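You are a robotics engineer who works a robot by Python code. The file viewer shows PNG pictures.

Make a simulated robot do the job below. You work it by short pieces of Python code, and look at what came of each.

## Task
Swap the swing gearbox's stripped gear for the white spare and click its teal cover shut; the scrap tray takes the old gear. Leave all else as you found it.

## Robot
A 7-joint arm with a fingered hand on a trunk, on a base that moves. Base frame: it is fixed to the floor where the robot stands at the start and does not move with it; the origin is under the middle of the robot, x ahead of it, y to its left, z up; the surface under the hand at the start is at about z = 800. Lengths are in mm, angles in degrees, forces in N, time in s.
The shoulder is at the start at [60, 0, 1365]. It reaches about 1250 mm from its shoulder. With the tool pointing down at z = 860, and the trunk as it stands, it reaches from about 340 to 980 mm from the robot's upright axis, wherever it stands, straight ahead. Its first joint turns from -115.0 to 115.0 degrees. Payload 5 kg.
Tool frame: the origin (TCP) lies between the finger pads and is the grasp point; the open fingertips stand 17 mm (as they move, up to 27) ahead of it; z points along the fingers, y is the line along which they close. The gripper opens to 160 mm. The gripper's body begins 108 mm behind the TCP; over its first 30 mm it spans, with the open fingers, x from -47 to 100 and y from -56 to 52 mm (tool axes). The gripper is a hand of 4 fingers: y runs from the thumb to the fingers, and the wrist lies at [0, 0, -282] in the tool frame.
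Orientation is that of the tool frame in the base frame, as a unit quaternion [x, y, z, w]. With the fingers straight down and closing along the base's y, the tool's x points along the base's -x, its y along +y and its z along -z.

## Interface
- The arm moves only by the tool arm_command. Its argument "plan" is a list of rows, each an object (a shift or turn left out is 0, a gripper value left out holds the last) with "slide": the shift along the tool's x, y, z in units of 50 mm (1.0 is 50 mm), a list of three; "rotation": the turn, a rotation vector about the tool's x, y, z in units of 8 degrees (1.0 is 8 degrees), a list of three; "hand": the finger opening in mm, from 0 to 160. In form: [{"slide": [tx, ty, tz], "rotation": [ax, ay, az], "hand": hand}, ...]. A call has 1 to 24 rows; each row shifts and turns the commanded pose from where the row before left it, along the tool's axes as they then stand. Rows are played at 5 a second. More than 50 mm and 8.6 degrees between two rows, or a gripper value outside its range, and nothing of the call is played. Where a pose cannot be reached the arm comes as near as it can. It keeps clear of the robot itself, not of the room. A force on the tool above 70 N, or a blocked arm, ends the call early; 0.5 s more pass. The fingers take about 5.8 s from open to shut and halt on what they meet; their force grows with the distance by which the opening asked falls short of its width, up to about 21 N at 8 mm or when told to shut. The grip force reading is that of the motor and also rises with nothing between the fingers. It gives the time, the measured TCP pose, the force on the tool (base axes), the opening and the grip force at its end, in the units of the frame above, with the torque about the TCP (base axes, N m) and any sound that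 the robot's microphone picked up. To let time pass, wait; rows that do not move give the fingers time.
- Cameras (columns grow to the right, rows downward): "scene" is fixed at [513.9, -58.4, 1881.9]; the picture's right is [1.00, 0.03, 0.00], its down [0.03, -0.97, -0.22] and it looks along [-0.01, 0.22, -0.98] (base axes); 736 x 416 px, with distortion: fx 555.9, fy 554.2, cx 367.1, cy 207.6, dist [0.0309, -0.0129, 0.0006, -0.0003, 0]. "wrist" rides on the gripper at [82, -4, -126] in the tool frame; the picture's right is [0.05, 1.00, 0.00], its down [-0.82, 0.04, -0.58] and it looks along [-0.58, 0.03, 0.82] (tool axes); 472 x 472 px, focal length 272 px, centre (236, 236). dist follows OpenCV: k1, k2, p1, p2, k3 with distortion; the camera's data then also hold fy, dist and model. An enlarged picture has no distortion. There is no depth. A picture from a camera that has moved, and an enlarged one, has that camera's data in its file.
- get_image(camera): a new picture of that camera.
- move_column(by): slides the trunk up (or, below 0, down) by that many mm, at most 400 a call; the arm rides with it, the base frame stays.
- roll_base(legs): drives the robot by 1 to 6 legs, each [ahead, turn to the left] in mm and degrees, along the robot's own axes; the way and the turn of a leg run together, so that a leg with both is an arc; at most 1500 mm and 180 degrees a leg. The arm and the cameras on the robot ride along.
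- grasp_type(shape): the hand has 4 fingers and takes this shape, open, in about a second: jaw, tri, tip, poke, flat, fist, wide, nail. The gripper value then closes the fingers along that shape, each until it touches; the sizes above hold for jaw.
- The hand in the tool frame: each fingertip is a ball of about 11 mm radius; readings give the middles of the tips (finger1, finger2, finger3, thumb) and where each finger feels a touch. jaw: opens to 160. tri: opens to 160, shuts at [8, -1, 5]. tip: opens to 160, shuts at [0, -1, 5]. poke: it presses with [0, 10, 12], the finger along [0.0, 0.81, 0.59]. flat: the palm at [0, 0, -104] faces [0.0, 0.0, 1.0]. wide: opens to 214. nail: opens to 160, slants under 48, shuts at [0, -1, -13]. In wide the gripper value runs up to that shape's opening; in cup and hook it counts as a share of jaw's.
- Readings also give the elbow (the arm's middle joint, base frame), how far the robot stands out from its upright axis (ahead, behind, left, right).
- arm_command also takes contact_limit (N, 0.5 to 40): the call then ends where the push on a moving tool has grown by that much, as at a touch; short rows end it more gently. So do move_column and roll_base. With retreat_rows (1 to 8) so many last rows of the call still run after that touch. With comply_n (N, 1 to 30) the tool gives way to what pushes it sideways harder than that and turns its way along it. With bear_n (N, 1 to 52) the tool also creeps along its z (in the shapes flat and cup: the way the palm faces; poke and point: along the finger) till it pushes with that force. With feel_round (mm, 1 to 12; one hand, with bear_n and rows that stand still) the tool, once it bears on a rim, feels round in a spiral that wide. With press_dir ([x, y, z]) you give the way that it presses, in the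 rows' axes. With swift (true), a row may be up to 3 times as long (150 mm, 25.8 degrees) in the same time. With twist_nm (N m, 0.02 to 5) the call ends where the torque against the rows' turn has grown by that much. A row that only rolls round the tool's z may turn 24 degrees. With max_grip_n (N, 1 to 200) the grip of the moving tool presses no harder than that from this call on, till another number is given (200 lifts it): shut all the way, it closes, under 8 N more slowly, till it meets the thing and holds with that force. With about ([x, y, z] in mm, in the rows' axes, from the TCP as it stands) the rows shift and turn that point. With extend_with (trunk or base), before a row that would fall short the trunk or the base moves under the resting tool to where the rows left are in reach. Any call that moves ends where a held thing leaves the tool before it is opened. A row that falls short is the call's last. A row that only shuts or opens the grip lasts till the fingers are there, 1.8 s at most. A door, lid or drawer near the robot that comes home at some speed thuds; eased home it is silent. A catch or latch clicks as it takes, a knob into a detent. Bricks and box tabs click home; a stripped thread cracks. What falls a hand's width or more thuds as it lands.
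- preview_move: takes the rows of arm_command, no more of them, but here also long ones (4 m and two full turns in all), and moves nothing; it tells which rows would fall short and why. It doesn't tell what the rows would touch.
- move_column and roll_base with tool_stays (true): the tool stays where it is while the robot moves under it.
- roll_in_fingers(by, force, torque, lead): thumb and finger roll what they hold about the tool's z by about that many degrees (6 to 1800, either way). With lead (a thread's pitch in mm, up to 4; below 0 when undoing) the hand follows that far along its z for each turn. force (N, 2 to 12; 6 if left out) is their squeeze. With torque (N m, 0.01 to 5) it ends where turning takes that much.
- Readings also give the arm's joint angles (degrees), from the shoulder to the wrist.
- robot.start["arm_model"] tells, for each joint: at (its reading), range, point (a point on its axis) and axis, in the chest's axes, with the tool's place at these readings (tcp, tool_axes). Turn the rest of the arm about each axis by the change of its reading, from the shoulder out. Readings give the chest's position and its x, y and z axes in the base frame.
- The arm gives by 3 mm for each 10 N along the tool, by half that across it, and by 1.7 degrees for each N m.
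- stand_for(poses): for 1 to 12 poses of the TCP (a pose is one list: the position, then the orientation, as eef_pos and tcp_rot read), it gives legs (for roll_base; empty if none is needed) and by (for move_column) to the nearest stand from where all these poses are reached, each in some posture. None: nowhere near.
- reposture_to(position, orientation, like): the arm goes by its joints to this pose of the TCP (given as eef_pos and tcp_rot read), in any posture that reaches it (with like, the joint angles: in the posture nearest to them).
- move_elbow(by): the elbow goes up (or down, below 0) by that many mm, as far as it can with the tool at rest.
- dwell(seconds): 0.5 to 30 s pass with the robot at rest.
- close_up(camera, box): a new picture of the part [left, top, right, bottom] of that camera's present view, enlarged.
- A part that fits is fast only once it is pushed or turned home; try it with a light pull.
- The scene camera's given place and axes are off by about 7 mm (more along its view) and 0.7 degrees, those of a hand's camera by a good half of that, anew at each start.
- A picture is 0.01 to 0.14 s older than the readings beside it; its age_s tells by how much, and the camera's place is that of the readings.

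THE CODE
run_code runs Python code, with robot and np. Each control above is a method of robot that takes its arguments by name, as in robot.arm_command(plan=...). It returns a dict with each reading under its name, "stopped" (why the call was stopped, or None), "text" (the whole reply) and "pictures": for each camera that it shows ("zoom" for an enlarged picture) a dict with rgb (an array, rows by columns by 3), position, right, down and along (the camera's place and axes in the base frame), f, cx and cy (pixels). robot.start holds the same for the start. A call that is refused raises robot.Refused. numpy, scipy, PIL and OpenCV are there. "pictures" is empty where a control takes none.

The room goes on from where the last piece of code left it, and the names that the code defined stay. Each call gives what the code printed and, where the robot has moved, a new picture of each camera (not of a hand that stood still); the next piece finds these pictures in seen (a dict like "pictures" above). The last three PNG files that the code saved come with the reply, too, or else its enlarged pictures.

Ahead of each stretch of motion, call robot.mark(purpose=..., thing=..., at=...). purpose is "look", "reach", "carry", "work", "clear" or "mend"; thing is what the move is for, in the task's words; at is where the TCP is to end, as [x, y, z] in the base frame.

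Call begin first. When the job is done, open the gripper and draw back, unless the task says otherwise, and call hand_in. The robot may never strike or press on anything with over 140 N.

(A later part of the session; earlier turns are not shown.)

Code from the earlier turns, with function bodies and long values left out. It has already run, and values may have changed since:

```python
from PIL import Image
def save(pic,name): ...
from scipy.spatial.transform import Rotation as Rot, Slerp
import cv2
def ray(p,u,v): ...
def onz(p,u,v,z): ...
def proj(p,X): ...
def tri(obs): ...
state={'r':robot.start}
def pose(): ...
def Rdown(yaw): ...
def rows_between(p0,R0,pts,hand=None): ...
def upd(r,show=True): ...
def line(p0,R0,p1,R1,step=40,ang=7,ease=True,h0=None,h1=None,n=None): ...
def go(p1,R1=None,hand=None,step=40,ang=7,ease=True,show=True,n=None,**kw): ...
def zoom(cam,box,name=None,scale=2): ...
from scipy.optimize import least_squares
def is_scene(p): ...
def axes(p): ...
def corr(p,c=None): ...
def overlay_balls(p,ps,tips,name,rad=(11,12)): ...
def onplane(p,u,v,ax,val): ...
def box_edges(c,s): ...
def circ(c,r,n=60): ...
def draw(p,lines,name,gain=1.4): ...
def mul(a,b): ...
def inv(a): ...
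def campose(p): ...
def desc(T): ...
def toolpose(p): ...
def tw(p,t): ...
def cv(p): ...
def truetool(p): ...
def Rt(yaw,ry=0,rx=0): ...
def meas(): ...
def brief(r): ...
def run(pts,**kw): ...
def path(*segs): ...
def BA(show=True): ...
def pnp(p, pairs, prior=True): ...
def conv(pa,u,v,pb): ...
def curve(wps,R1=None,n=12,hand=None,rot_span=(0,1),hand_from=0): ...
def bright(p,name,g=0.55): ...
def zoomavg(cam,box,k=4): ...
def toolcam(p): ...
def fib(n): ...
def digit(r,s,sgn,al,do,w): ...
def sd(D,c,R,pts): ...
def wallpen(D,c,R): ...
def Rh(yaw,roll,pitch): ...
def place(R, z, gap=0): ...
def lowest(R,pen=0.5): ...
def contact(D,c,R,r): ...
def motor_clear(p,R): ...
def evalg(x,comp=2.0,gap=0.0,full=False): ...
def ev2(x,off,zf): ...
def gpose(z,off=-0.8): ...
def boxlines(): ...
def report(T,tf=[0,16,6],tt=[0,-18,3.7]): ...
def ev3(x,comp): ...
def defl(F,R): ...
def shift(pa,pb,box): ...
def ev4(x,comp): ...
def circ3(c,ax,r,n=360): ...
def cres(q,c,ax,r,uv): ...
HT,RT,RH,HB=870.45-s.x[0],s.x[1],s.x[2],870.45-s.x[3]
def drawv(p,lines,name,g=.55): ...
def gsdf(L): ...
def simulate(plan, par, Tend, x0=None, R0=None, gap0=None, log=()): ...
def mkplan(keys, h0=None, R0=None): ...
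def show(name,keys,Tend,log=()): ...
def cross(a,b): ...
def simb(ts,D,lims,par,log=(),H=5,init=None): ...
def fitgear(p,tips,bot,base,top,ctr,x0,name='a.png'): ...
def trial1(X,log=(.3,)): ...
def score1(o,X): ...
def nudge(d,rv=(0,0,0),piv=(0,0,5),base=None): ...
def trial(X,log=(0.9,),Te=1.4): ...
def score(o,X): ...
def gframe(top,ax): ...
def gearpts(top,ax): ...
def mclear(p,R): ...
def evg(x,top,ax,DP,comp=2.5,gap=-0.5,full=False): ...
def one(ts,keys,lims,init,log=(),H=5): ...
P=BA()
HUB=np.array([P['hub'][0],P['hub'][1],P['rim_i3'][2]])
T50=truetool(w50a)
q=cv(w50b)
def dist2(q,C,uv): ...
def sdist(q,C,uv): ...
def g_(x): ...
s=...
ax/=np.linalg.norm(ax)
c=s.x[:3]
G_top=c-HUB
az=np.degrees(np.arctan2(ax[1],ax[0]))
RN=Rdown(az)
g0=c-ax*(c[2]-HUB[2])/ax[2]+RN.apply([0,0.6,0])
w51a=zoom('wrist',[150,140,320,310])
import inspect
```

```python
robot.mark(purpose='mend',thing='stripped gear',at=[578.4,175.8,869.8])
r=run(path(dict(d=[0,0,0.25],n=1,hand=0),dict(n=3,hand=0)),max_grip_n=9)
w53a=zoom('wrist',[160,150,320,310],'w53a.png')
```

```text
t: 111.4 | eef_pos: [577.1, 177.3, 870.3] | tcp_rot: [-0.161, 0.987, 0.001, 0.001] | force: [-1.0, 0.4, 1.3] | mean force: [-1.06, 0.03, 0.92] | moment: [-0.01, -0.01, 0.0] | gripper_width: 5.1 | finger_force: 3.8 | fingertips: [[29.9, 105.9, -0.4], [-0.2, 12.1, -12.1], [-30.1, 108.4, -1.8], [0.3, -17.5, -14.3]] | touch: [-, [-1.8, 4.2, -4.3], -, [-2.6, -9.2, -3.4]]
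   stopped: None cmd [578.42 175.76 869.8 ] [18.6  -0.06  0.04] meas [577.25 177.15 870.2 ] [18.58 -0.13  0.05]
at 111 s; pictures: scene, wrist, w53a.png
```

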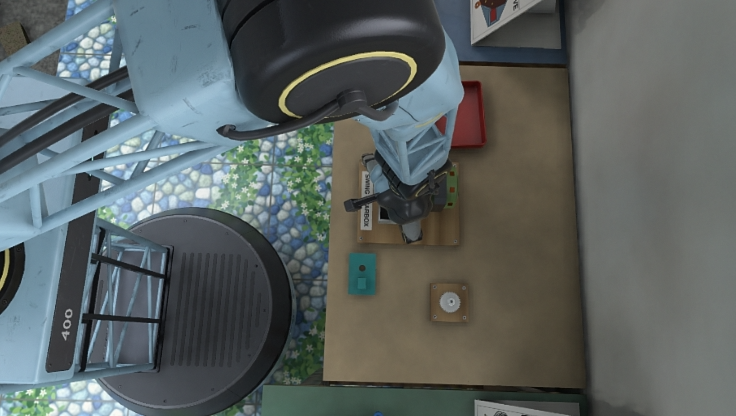

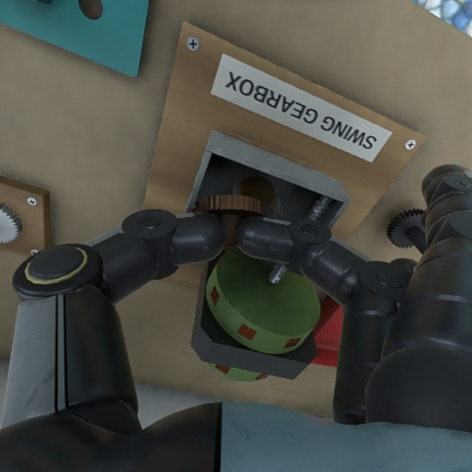

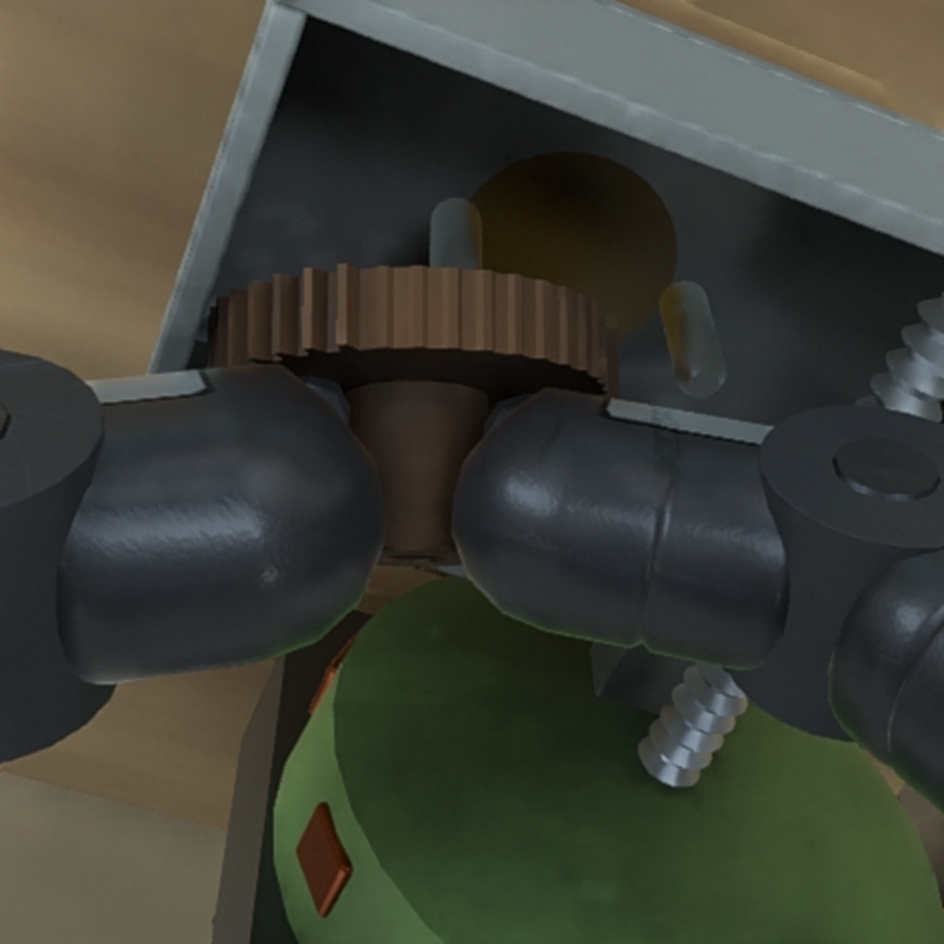

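```python
robot.mark(purpose='carry',thing='stripped gear',at=[577.6,176.5,876])
r=run(path(dict(n=1,hand=0),dict(d=[-0.6,0.6,2],n=3,hand=0),dict(d=[0,0,4],n=3,hand=0)))
w54a=zoom('wrist',[160,150,320,310],'w54a.png')
print(shift(w53a,w54a,(250,255,580,360)), shift(w53a,w54a,(260,800,380,915)))
```

```text
t: 113.2 | eef_pos: [575.9, 177.3, 876.6] | tcp_rot: [-0.161, 0.987, 0.001, 0.001] | force: [0.4, 0.0, 0.1] | moment: [0.04, 0.0, -0.01] | gripper_width: 5.1 | finger_force: 4.5 | fingertips: [[31.1, 104.7, -0.9], [-0.2, 12.1, -12.1], [-29.6, 104.7, -0.8], [0.3, -17.5, -14.3]] | touch: [-, [-2.2, 4.6, -3.6], -, [-2.8, -8.7, -3.6]]
   stopped: None cmd [577.82 176.36 875.8 ] [18.6  -0.06  0.04] meas [576.02 176.63 876.9 ] [18.6  -0.05  0.05]
(-2.4, 3.2, 0.96) (-1.6, -25.4, 0.85)
at 113 s; pictures: scene, wrist, w54a.png
```

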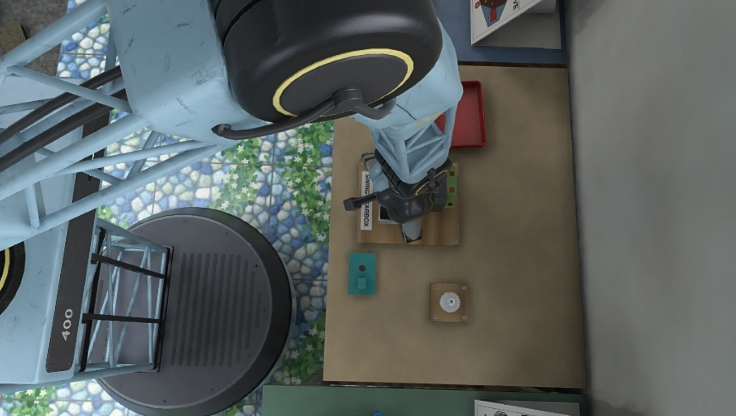

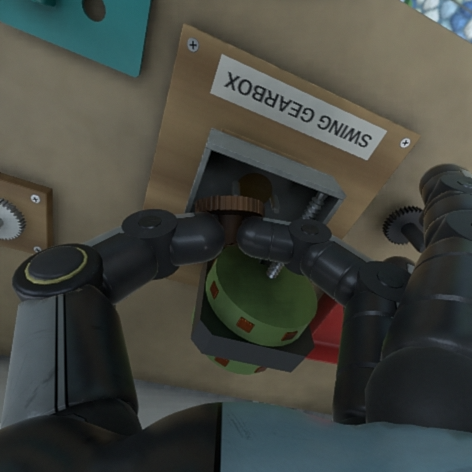

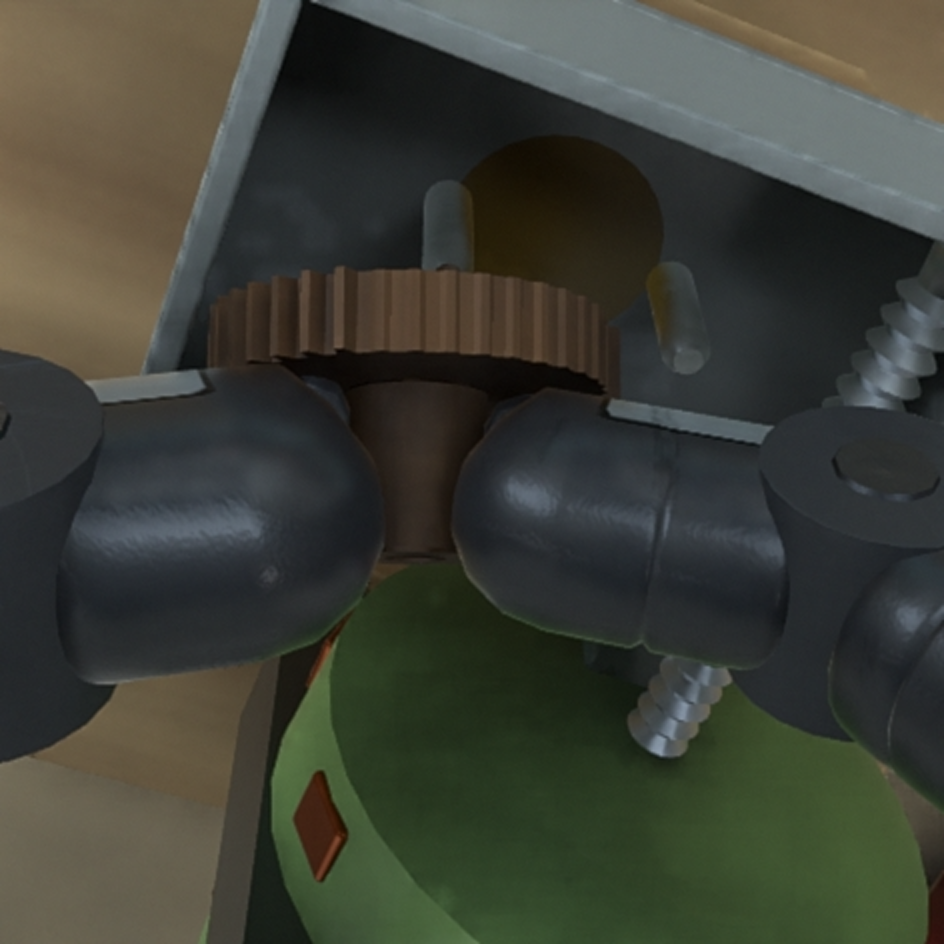

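```python
from math import comb
def curve2(wps,R1=None,w=None,hand=None,rot_span=(0,1),hand_from=0):
    p0,R0=state['cmd']; W=np.array([p0]+[np.array(q,float) for q in wps])
    t=np.linspace(0,1,600); k=len(W)-1
    B=sum(comb(k,i)*((1-t)**(k-i)*t**i)[:,None]*W[i] for i in range(k+1))
    s=np.r_[0,np.cumsum(np.linalg.norm(np.diff(B,axis=0),axis=1))]; s/=s[-1]
    w=np.array(w,float); u=np.cumsum(w)/w.sum()
    sl=Slerp([0,1],Rot.concatenate([R0,R1 if R1 is not None else R0]))
    return [(np.array([np.interp(x,s,B[:,j]) for j in range(3)]), sl(float(np.clip((x-rot_span[0])/(rot_span[1]-rot_span[0]),0,1))), hand if x>=hand_from else None) for x in u]
def bell(n,a=0.12): return a+np.sin(np.pi*(np.arange(n)+.5)/n)**1.5
pts=curve2([[577,177,930],[574,178,965],[570,190,985],[690,385,990],[694,390,930],[694,390,852]],R1=Rdown(8),w=bell(22),rot_span=(0.15,0.85))
for p,R,h in pts: print(p)
robot.mark(purpose='carry',thing='stripped gear',at=[694,390,823])
r=run(pts)
w55a=zoom('wrist',[160,150,320,310],'w55a.png')
w55=zoom('wrist',[0,0,472,472],'w55.png')
print(shift(w53a,w55a,(250,275,580,360)))
```

```text
[577.77 176.4  879.3 ]
[577.66 176.48 884.78]
[577.47 176.65 892.99]
[577.21 177.13 904.35]
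[577.17 178.81 918.93]
[578.7  184.34 935.88]
[584.22 197.41 951.15]
[593.72 216.67 960.98]
[605.56 239.02 966.09]
[618.73 262.89 967.6 ]
[632.57 287.26 966.  ]
[646.46 311.22 961.41]
[659.76 333.77 953.68]
[671.72 353.77 942.59]
[681.45 369.8  928.18]
[688.1  380.63 911.5 ]
[691.71 386.42 894.9 ]
[693.26 388.87 880.52]
[693.81 389.71 869.2 ]
[693.96 389.95 860.98]
[694.   389.99 855.5 ]
[694. 390. 852.]
t: 118.2 | eef_pos: [692.9, 389.8, 852.7] | tcp_rot: [-0.07, 0.998, 0.0, 0.0] | force: [0.3, 0.3, 0.4] | moment: [-0.02, 0.03, 0.0] | gripper_width: 4.6 | finger_force: 4.0 | fingertips: [[29.5, 103.7, -0.7], [0.1, 12.3, -10.8], [-30.9, 104.7, -0.8], [0.3, -17.5, -14.3]] | touch: [-, [-2.0, 4.7, -4.6], -, [-2.8, -8.9, -4.1]]
   stopped: None cmd [694. 390. 852.] [ 8.  0. -0.] meas [693.09 389.81 852.71] [ 8.09 -0.01  0.  ]
(-2.2, 2.6, 0.9)
at 118 s; pictures: scene, wrist, w55a.png, w55.png
```

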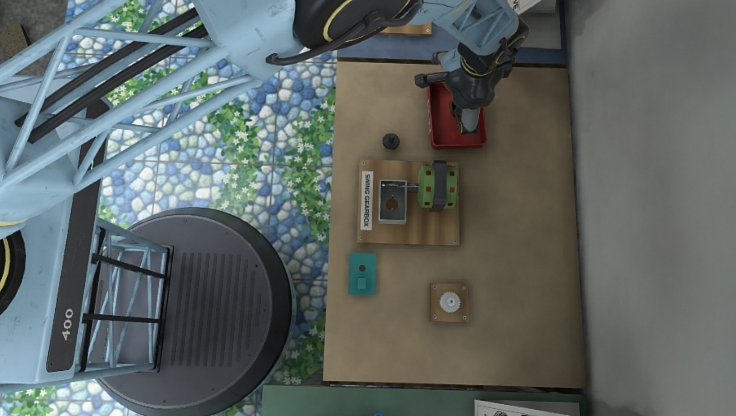

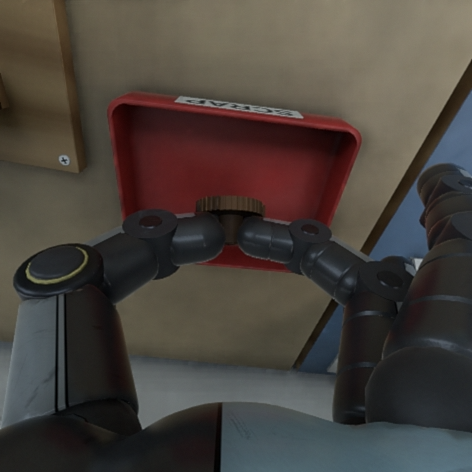

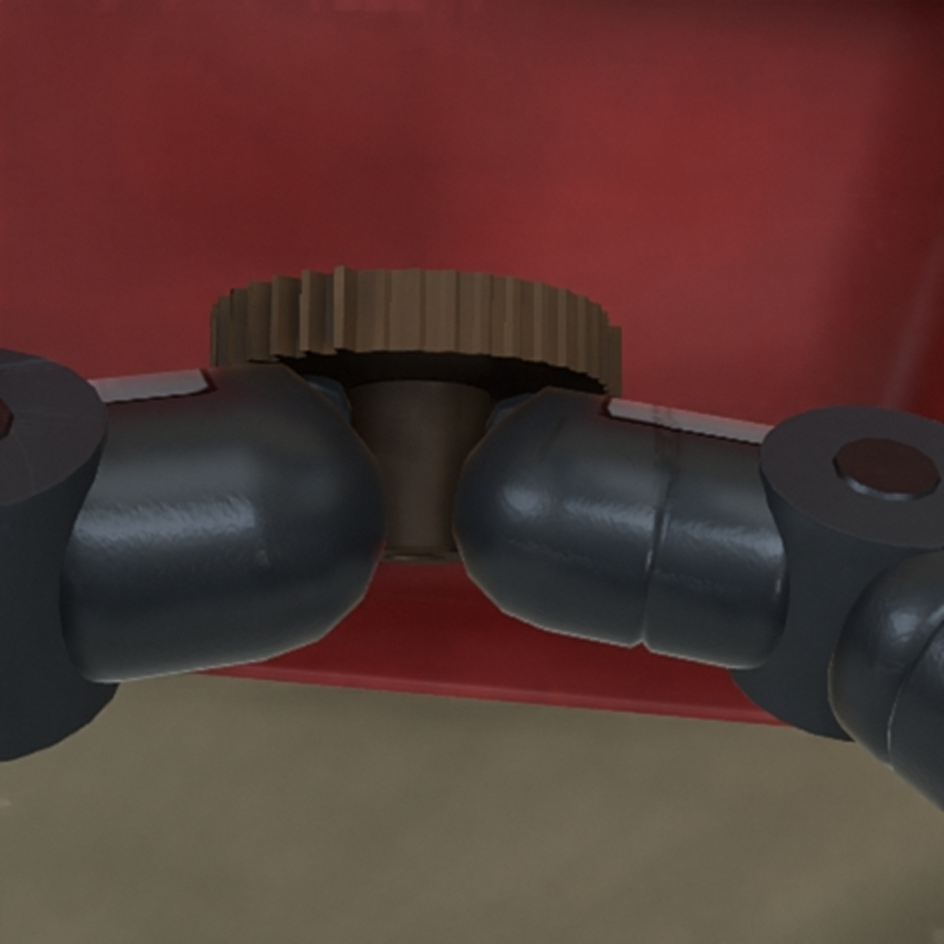

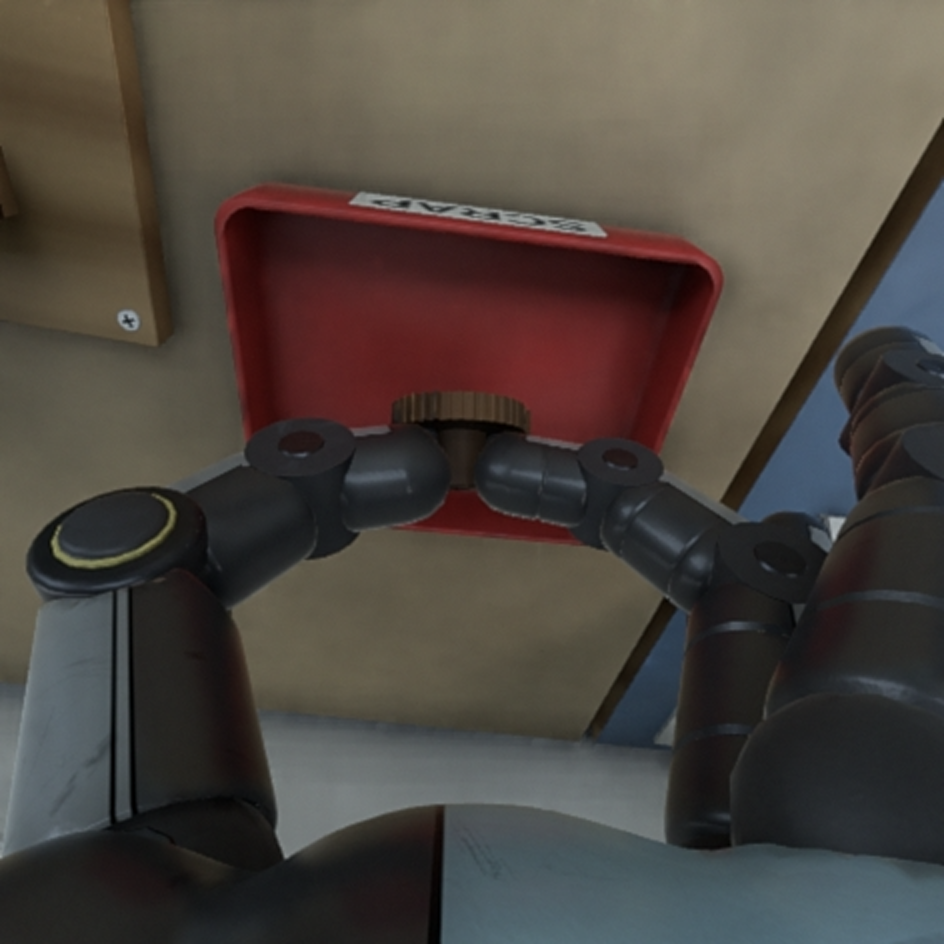

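```python
r=run(path(dict(p=[694,388,829],n=5),dict(p=[694,388,821],n=4)),contact_limit=1.5)
w56=zoom('wrist',[0,0,472,472],'w56.png')
s56=zoom('scene',[360,165,440,245],'s56.png')
```

```text
t: 120.6 | eef_pos: [692.6, 388.4, 825.4] | tcp_rot: [-0.07, 0.998, 0.0, 0.0] | force: [-0.2, 0.0, -0.2] | moment: [0.01, 0.0, -0.01] | gripper_width: 5.0 | finger_force: 4.2 | fingertips: [[29.3, 103.2, -0.1], [0.1, 12.3, -10.8], [-29.9, 103.4, -0.2], [0.3, -17.5, -14.3]] | touch: [-, [-3.5, 4.9, -3.4], -, [-2.2, -7.8, -3.5]] | stopped in row 9: the force on the tool changed by as much as was asked; the commanded pose now lies on the row's line, as far along as the tool got
   stopped: stopped in row 9: the force on the tool changed by as much as was asked; the commanded pose now lies on the row's line, as far along as the tool got cmd [692.51 388.07 824.92] [ 8.11 -0.09 -0.  ] meas [692.51 388.07 824.92] [ 8.11 -0.09 -0.  ]
at 121 s; pictures: scene, wrist, w56.png, s56.png
```

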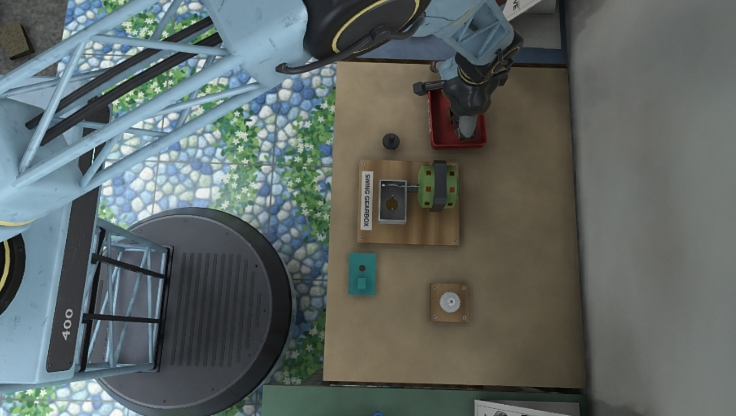

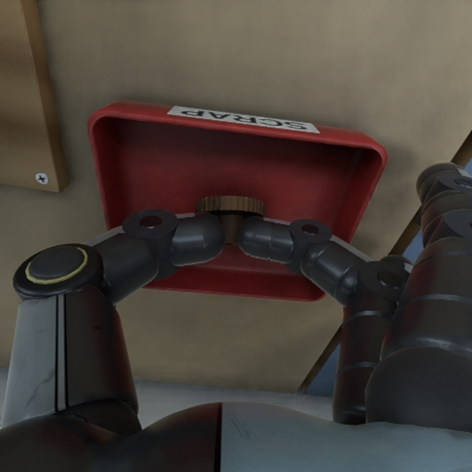

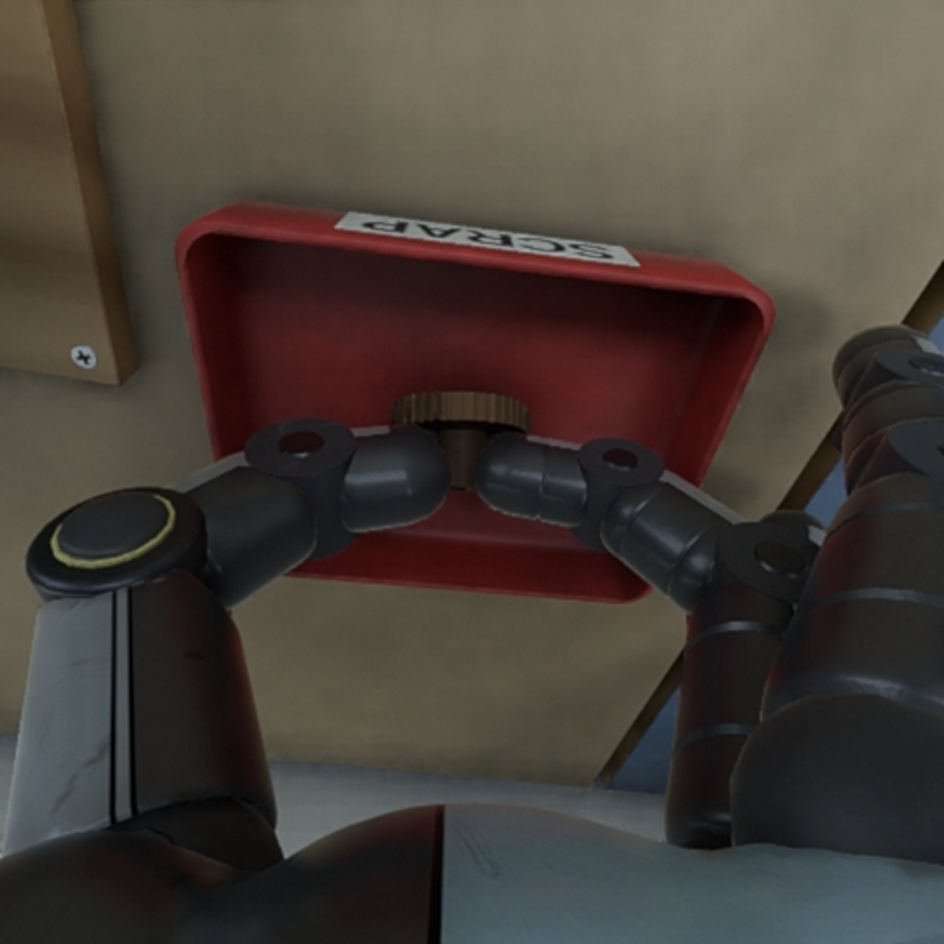

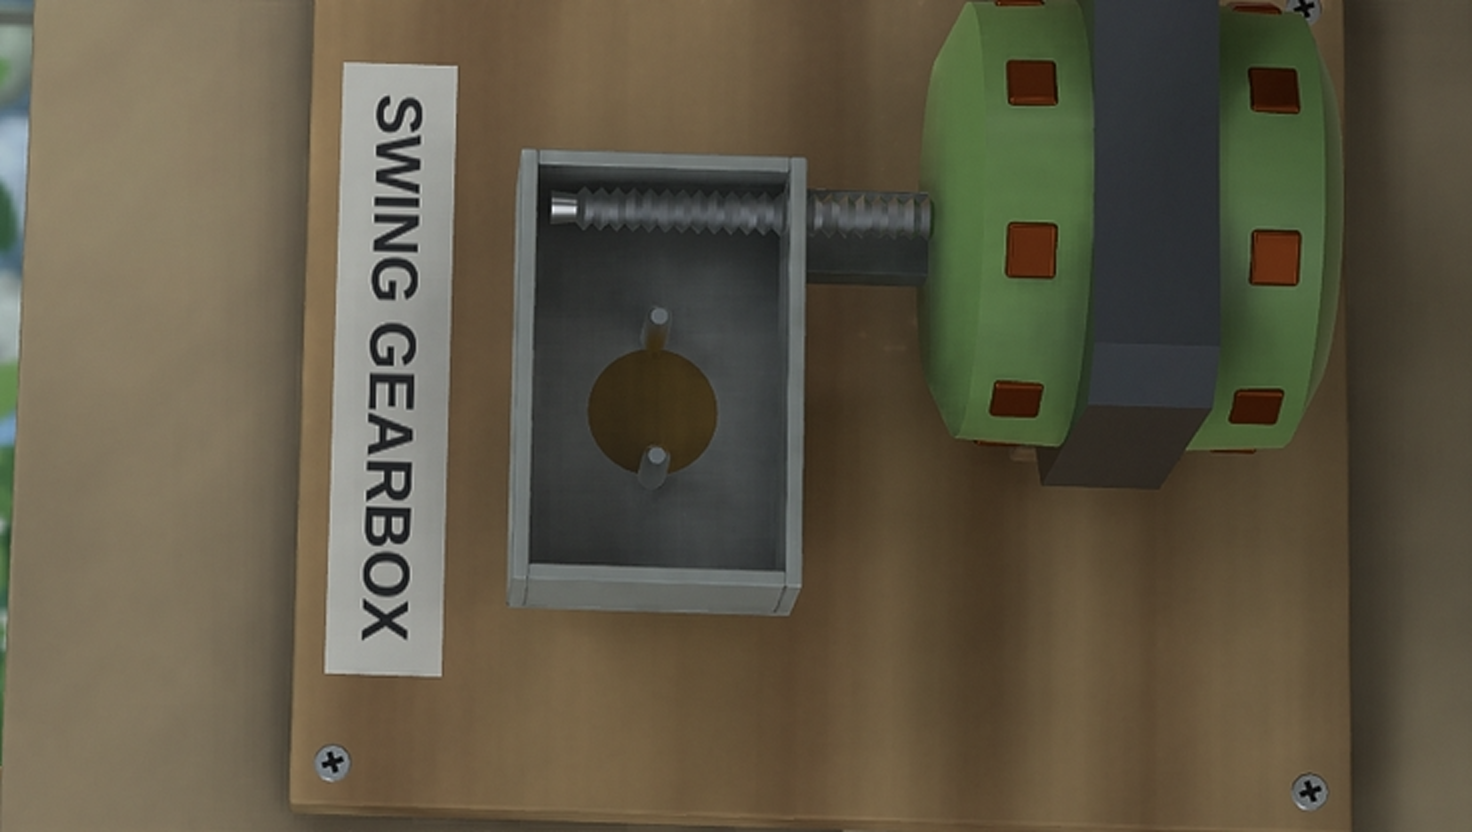

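```python
robot.mark(purpose='clear',thing='stripped gear',at=[692.5,388,826])
r=run(path(dict(n=1,hand=24),dict(n=1,hand=24)))
w57=zoom('wrist',[110,100,370,360],'w57.png')
pts=curve2([[692,388,900],[692,392,985],[690,330,975],[682,40,975],[681,0,990],[681,8,930],[681,8.2,848]],R1=Rdown(8),w=bell(19,0.18))
for p,R,h in pts: print(p)
```

```text
t: 122.1 | eef_pos: [692.5, 388.4, 825.2] | tcp_rot: [-0.07, 0.998, 0.0, 0.0] | force: [-0.7, 0.1, 0.5] | mean force: [0.26, 0.12, 0.17] | moment: [-0.01, -0.02, 0.02] | gripper_width: 24.2 | finger_force: 0.0 | fingertips: [[29.5, 123.9, -13.9], [0.5, 22.7, -11.0], [-30.1, 123.9, -14.0], [0.4, -24.7, -13.9]]
   stopped: None cmd [692.51 388.07 824.92] [ 8.11 -0.09 -0.  ] meas [692.45 388.03 824.71] [ 8.11 -0.08 -0.  ]
[692.46 388.08 833.05]
[692.39 388.04 845.09]
[692.28 387.52 862.43]
[692.09 384.77 885.58]
[691.68 374.56 913.03]
[690.87 349.95 937.7 ]
[689.77 313.38 953.83]
[688.52 270.57 963.34]
[687.21 224.61 968.57]
[685.87 177.58 970.65]
[684.57 131.32 969.86]
[683.34  87.66 965.62]
[682.24  48.85 955.87]
[681.42  20.46 935.9 ]
[681.09   9.85 908.77]
[681.02   8.07 885.52]
[681.     8.03 868.17]
[681.     8.15 856.13]
[681.    8.2 848. ]
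at 122 s; pictures: scene, wrist, w57.png
```

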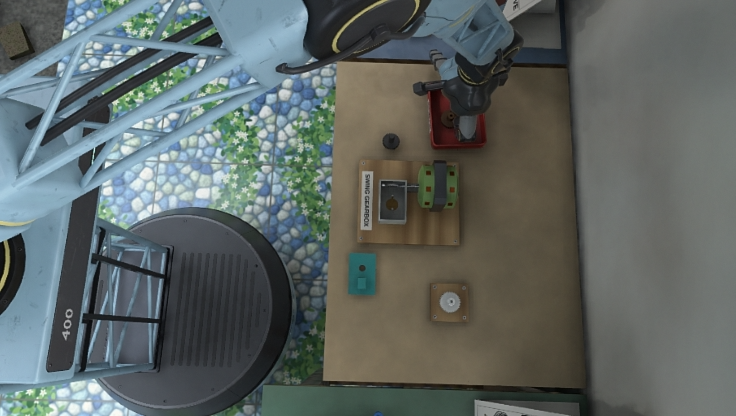

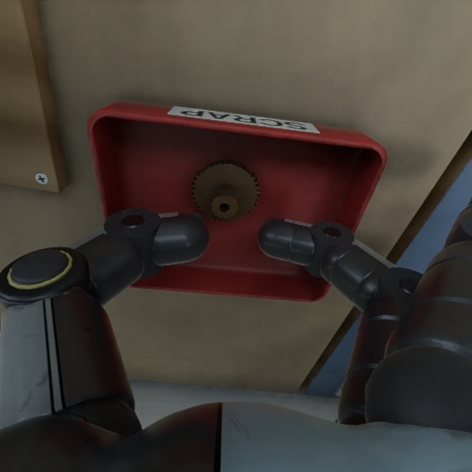

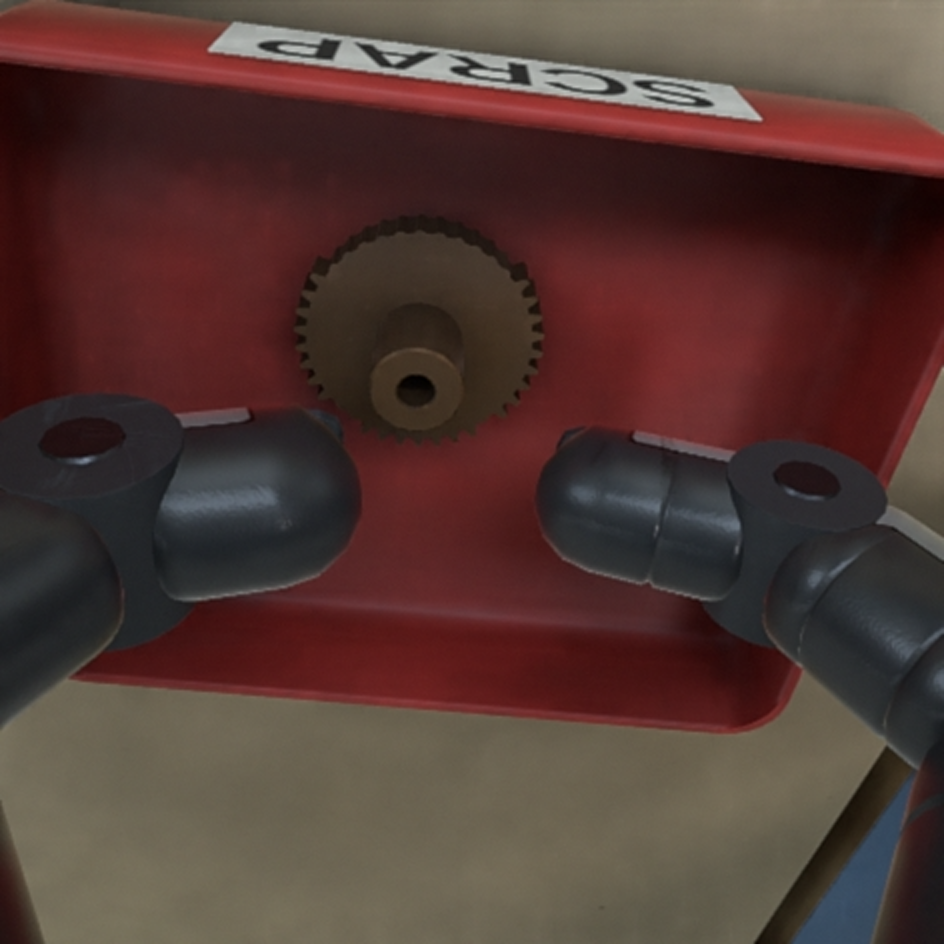

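```python
robot.mark(purpose='reach',thing='white spare gear',at=[680.5,8.2,828])
r=run(pts)
w58=zoom('wrist',[140,90,340,290],'w58.png')
c=cv(w58)
for k in ['sp_s1','sp_s2','sp_s3','sp_s4','sp_top']: print(k,P[k],proj(c,P[k]))
```

```text
t: 126.4 | eef_pos: [681.3, 7.5, 850.3] | tcp_rot: [-0.07, 0.998, 0.0, 0.0] | force: [0.2, -0.1, 0.2] | moment: [-0.03, -0.05, 0.01] | gripper_width: 24.7 | finger_force: 0.0 | fingertips: [[29.6, 122.1, -13.1], [0.5, 22.7, -11.0], [-30.3, 123.2, -13.4], [0.4, -24.7, -13.9]]
   stopped: None cmd [681.    8.2 848. ] [ 8.  0. -0.] meas [681.47   7.42 849.36] [ 8.08  0.03 -0.  ]
sp_s1 [652.55  33.92 810.49] [686.77 331.84]
sp_s2 [708.49  34.03 810.48] [583.28 671.91]
sp_s3 [708.69 -21.82 810.5 ] [228.7  616.18]
sp_s4 [652.79 -21.9  810.5 ] [267.4  253.03]
sp_top [680.75   6.26 832.8 ] [441.9 563. ]
at 126 s; pictures: scene, wrist, w58.png
```

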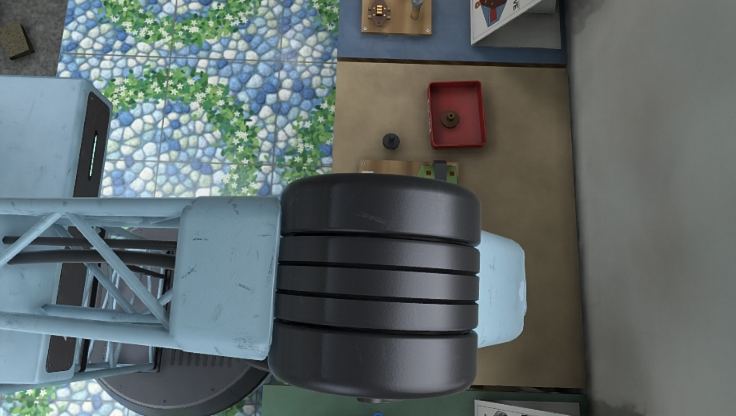

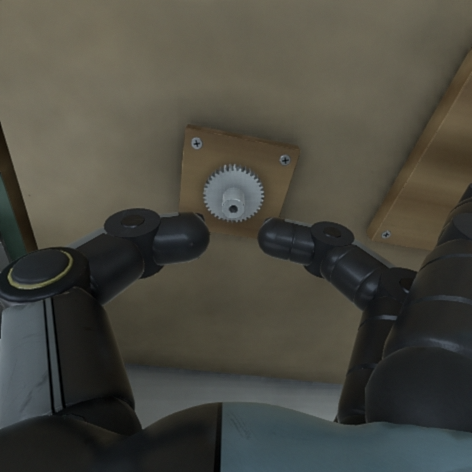

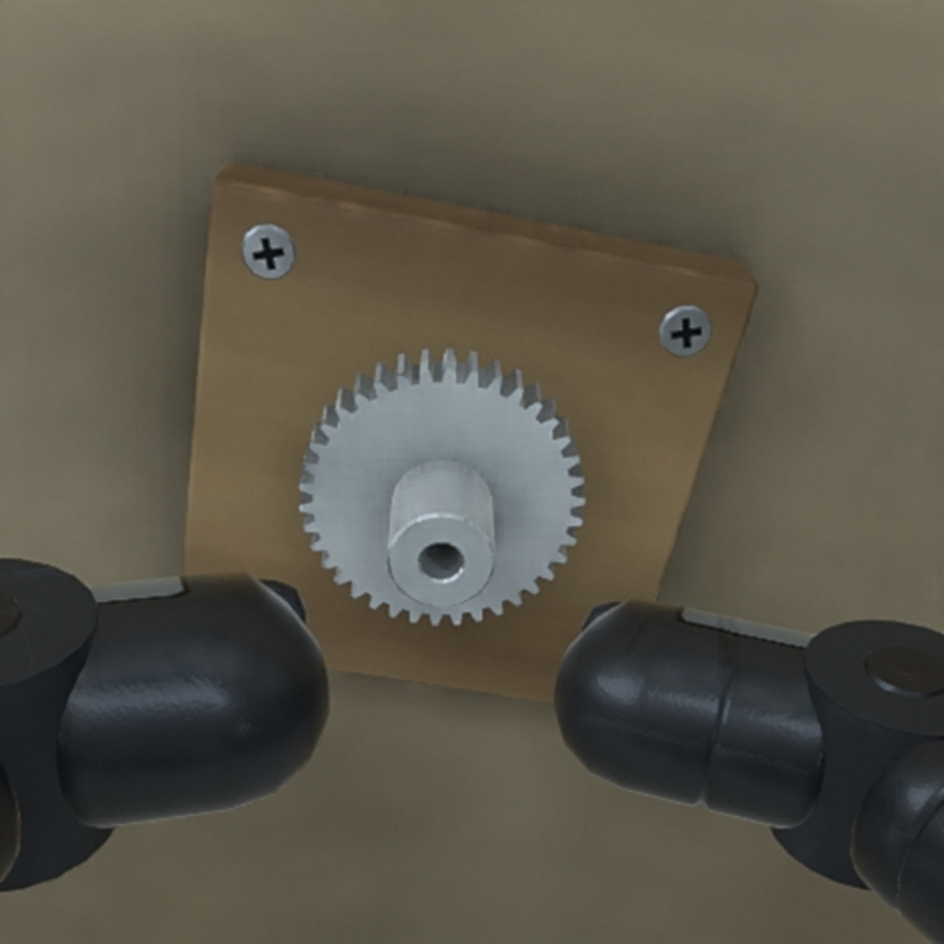

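```python
pnp(w58,[(P['sp_s1'],685.5,332),(P['sp_s4'],268.5,253),(P['sp_top'],441.5,562)])
T=truetool(w58); print(desc(T)); print('hub in tool',T[1].inv().apply(P['sp_top']-T[0]))
tc=toolcam(w58)
print(proj(tc,np.array([0.3,22.5,-11.5])),proj(tc,np.array([0.3,-24.7,-13.9])))
def sph(c,r,cam):
    v=np.array(c)-np.array(cam['position']); v/=np.linalg.norm(v); a=np.cross(v,[0,1,0]);a/=np.linalg.norm(a);b=np.cross(v,a)
    return np.array([np.array(c)+r*(np.cos(t)*a+np.sin(t)*b) for t in np.linspace(0,2*np.pi,60)])
def drawt(p,cam,lines,name,g=1.0):
    im=np.ascontiguousarray(np.clip(np.asarray(p['rgb']).astype(float)*g,0,255).astype(np.uint8))
    for L in lines:
        q=np.array([proj(cam,np.array(x,float)) for x in L]); cv2.polylines(im,[(q*16).astype(np.int32)],False,(255,255,0),1,cv2.LINE_AA,4)
    Image.fromarray(im).save(name)
drawt(w58,tc,[sph([0.3,22.5,-11.5],11,tc),sph([0.3,-24.7,-13.9],13,tc),[[-5,15.3,0],[5,15.3,0]],[[-5,-16,0],[5,-16,0]]],'d.png',1.8)
```

```text
pnp [ 0.02  0.15 -0.46  0.    0.   -0.01] [ 0.5  -0.23 -0.71  0.06  0.24  0.23]
(array([681.49,   7.34, 848.87]), array([ 8.14,  0.06, -0.01]))
hub in tool [ 0.87 -0.97 16.07]
[648.32 698.15] [223.9  694.01]
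at 126 s; pictures: d.png
```

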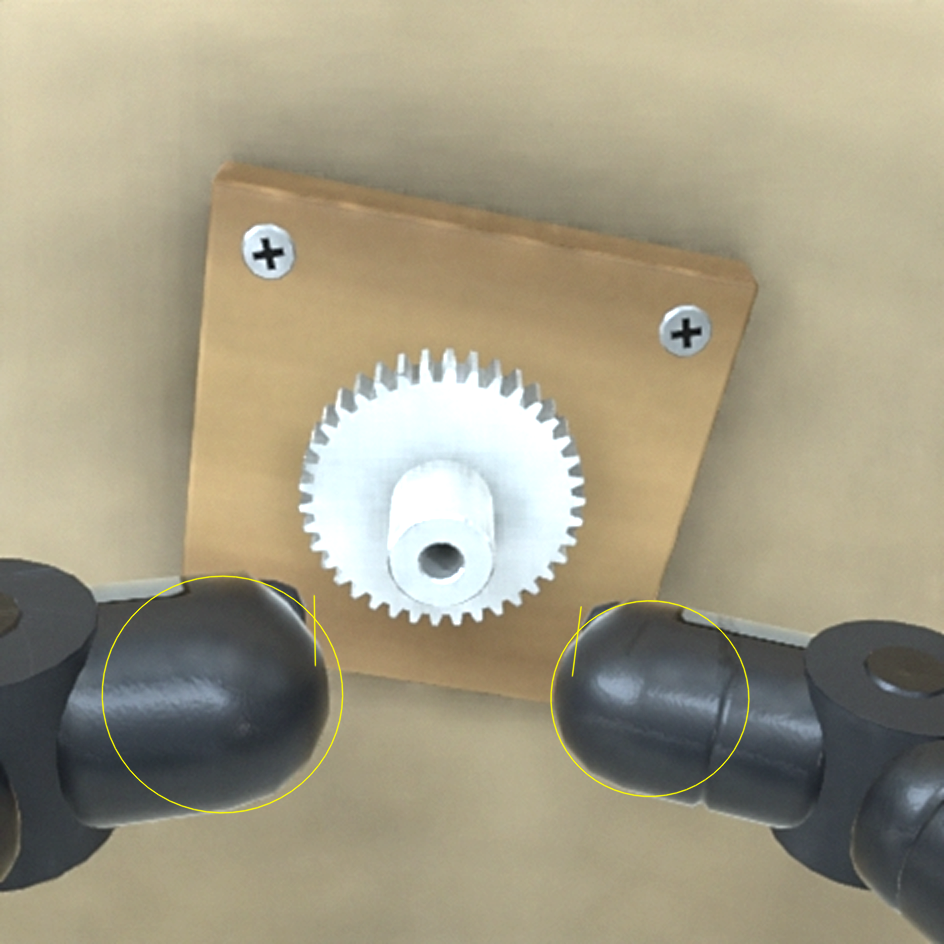

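```python
r=run(path(dict(p=[680.4,8.6,827.2],n=5,ease=True)))
w59=zoom('wrist',[140,90,340,290],'w59.png')
c=cv(w59)
for k in ['sp_s1','sp_s2','sp_s3','sp_s4','sp_top']: print(k,P[k],proj(c,P[k]))
```

```text
t: 127.8 | eef_pos: [680.4, 8.7, 828.2] | tcp_rot: [-0.07, 0.998, 0.0, 0.0] | force: [-0.4, 0.2, 0.2] | moment: [-0.02, -0.01, -0.02] | gripper_width: 24.7 | finger_force: 0.3 | fingertips: [[29.6, 122.1, -13.1], [0.5, 22.7, -11.0], [-30.3, 123.2, -13.4], [0.4, -24.7, -13.9]]
   stopped: None cmd [680.4   8.6 827.2] [ 8.  0. -0.] meas [680.54   8.08 828.  ] [ 8.05 -0.04 -0.05]
sp_s1 [652.55  33.92 810.49] [709.49 399.81]
sp_s2 [708.49  34.03 810.48] [593.25 757.67]
sp_s3 [708.69 -21.82 810.5 ] [206.99 699.7 ]
sp_s4 [652.79 -21.9  810.5 ] [244.63 315.2 ]
sp_top [680.75   6.26 832.8 ] [438.21 658.81]
at 128 s; pictures: scene, wrist, w59.png
```

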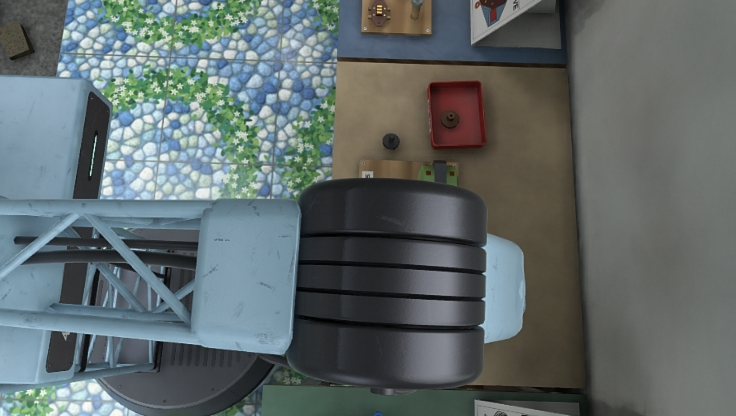

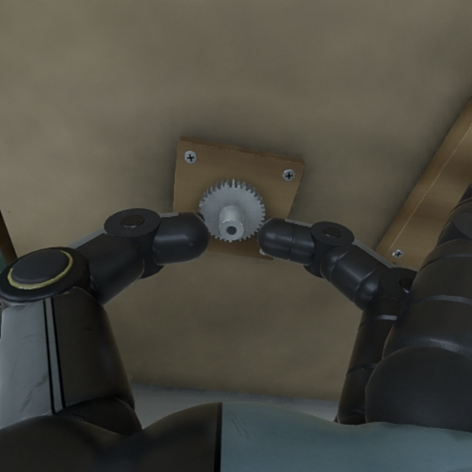

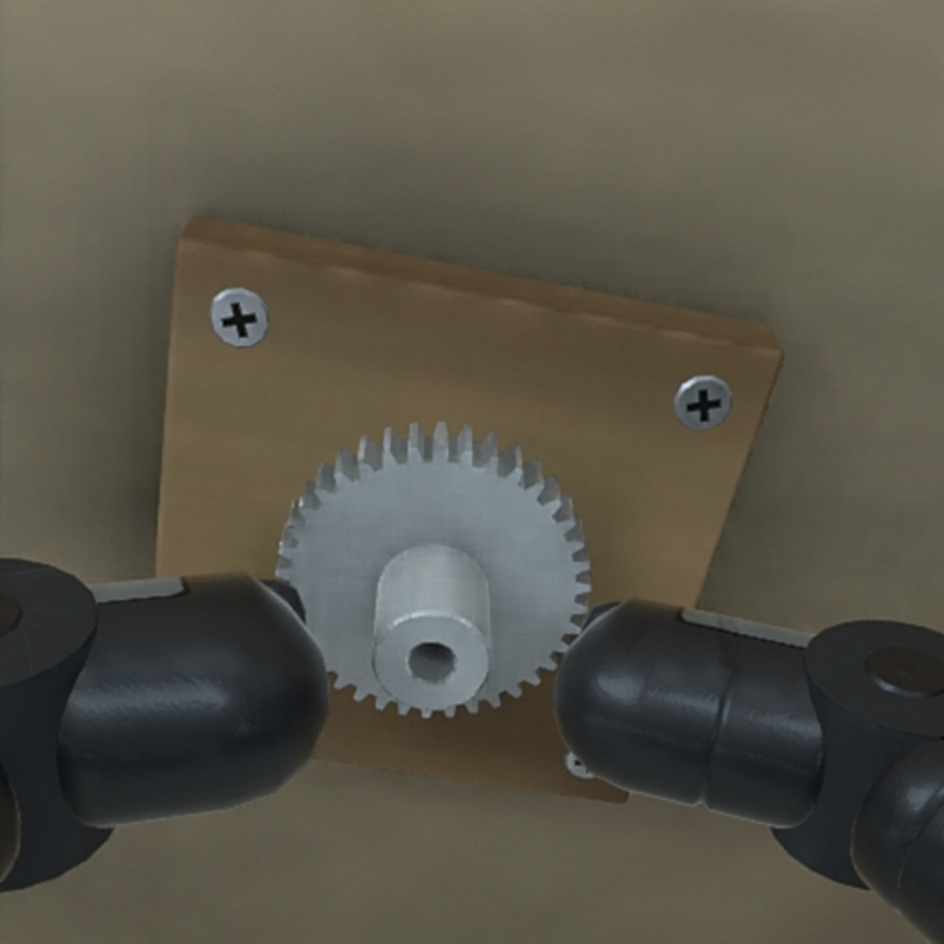

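```python
pnp(w59,[(P['sp_s1'],703.5,404.5),(P['sp_s4'],239.5,319.5),(P['sp_top'],432,662)])
T=truetool(w59); print(desc(T)); print('hub in tool',T[1].inv().apply(P['sp_top']-T[0]))
w59a=zoom('wrist',[160,150,320,310],'w59a.png')
```

```text
pnp [ 0.61 -0.36 -0.3   0.02  0.03 -0.02] [-0.07 -0.56 -0.15 -0.03  0.47  0.42]
(array([680.04,   8.01, 827.8 ]), array([ 8.1 , -0.06, -0.09]))
hub in tool [-0.46 -1.85 -5.  ]
at 128 s; pictures: w59a.png
```

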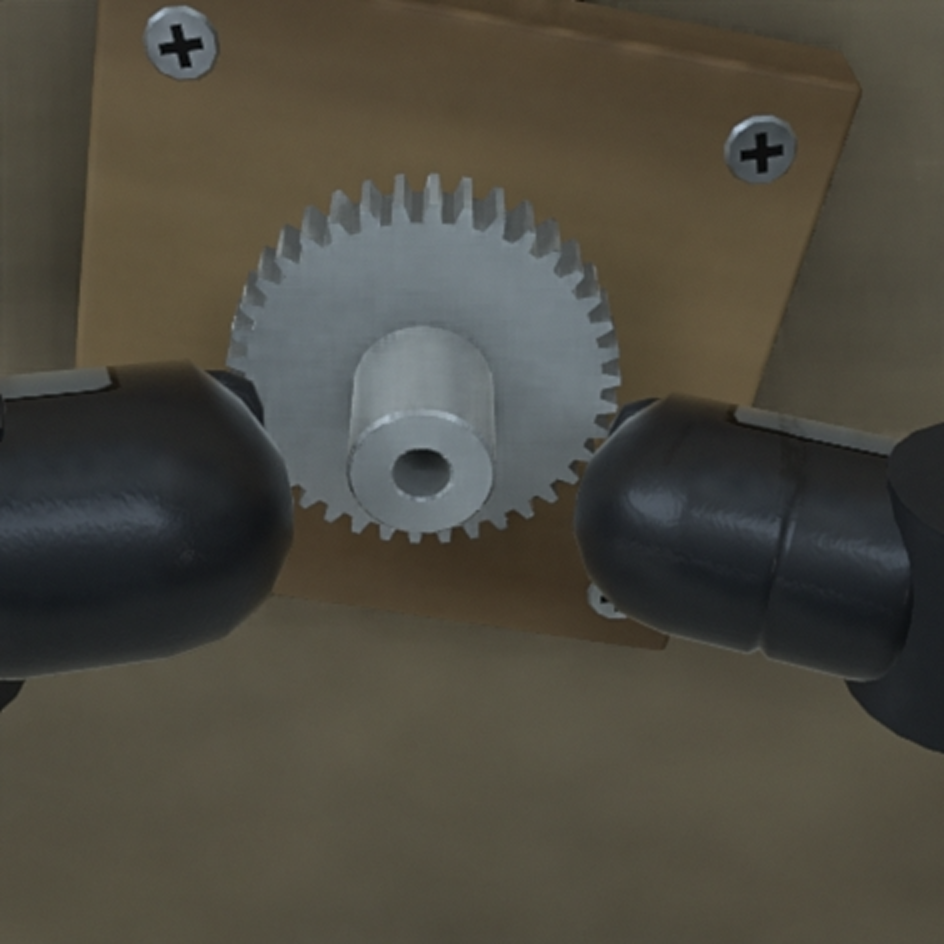

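```python
r=run(path(dict(d=[0.5,-0.2,0],n=1,hand=0),dict(n=3,hand=0)),max_grip_n=9)
w60a=zoom('wrist',[160,150,320,310],'w60a.png')
print(shift(w59a,w60a,(280,165,580,300)),shift(w59a,w60a,(715,105,805,195)))
```

```text
t: 130.1 | eef_pos: [680.0, 7.7, 827.4] | tcp_rot: [-0.07, 0.998, 0.0, 0.0] | force: [0.3, 1.5, 1.0] | mean force: [-0.23, 0.89, 0.9] | moment: [0.0, 0.01, -0.01] | gripper_width: 4.6 | finger_force: 8.8 | fingertips: [[30.3, 102.2, 1.6], [-0.1, 11.7, -10.7], [-30.6, 103.8, 0.4], [-0.3, -18.2, -13.7]] | touch: [-, [-2.5, 3.8, -3.3], -, [0.5, -9.1, -2.0]]
   stopped: None cmd [680.9   8.4 827.2] [ 8.  0. -0.] meas [680.21   8.28 827.3 ] [ 8.05 -0.03 -0.01]
(-24.1, -7.8, 0.87) (-3.6, -3.6, 0.99)
at 130 s; pictures: scene, wrist, w60a.png
```

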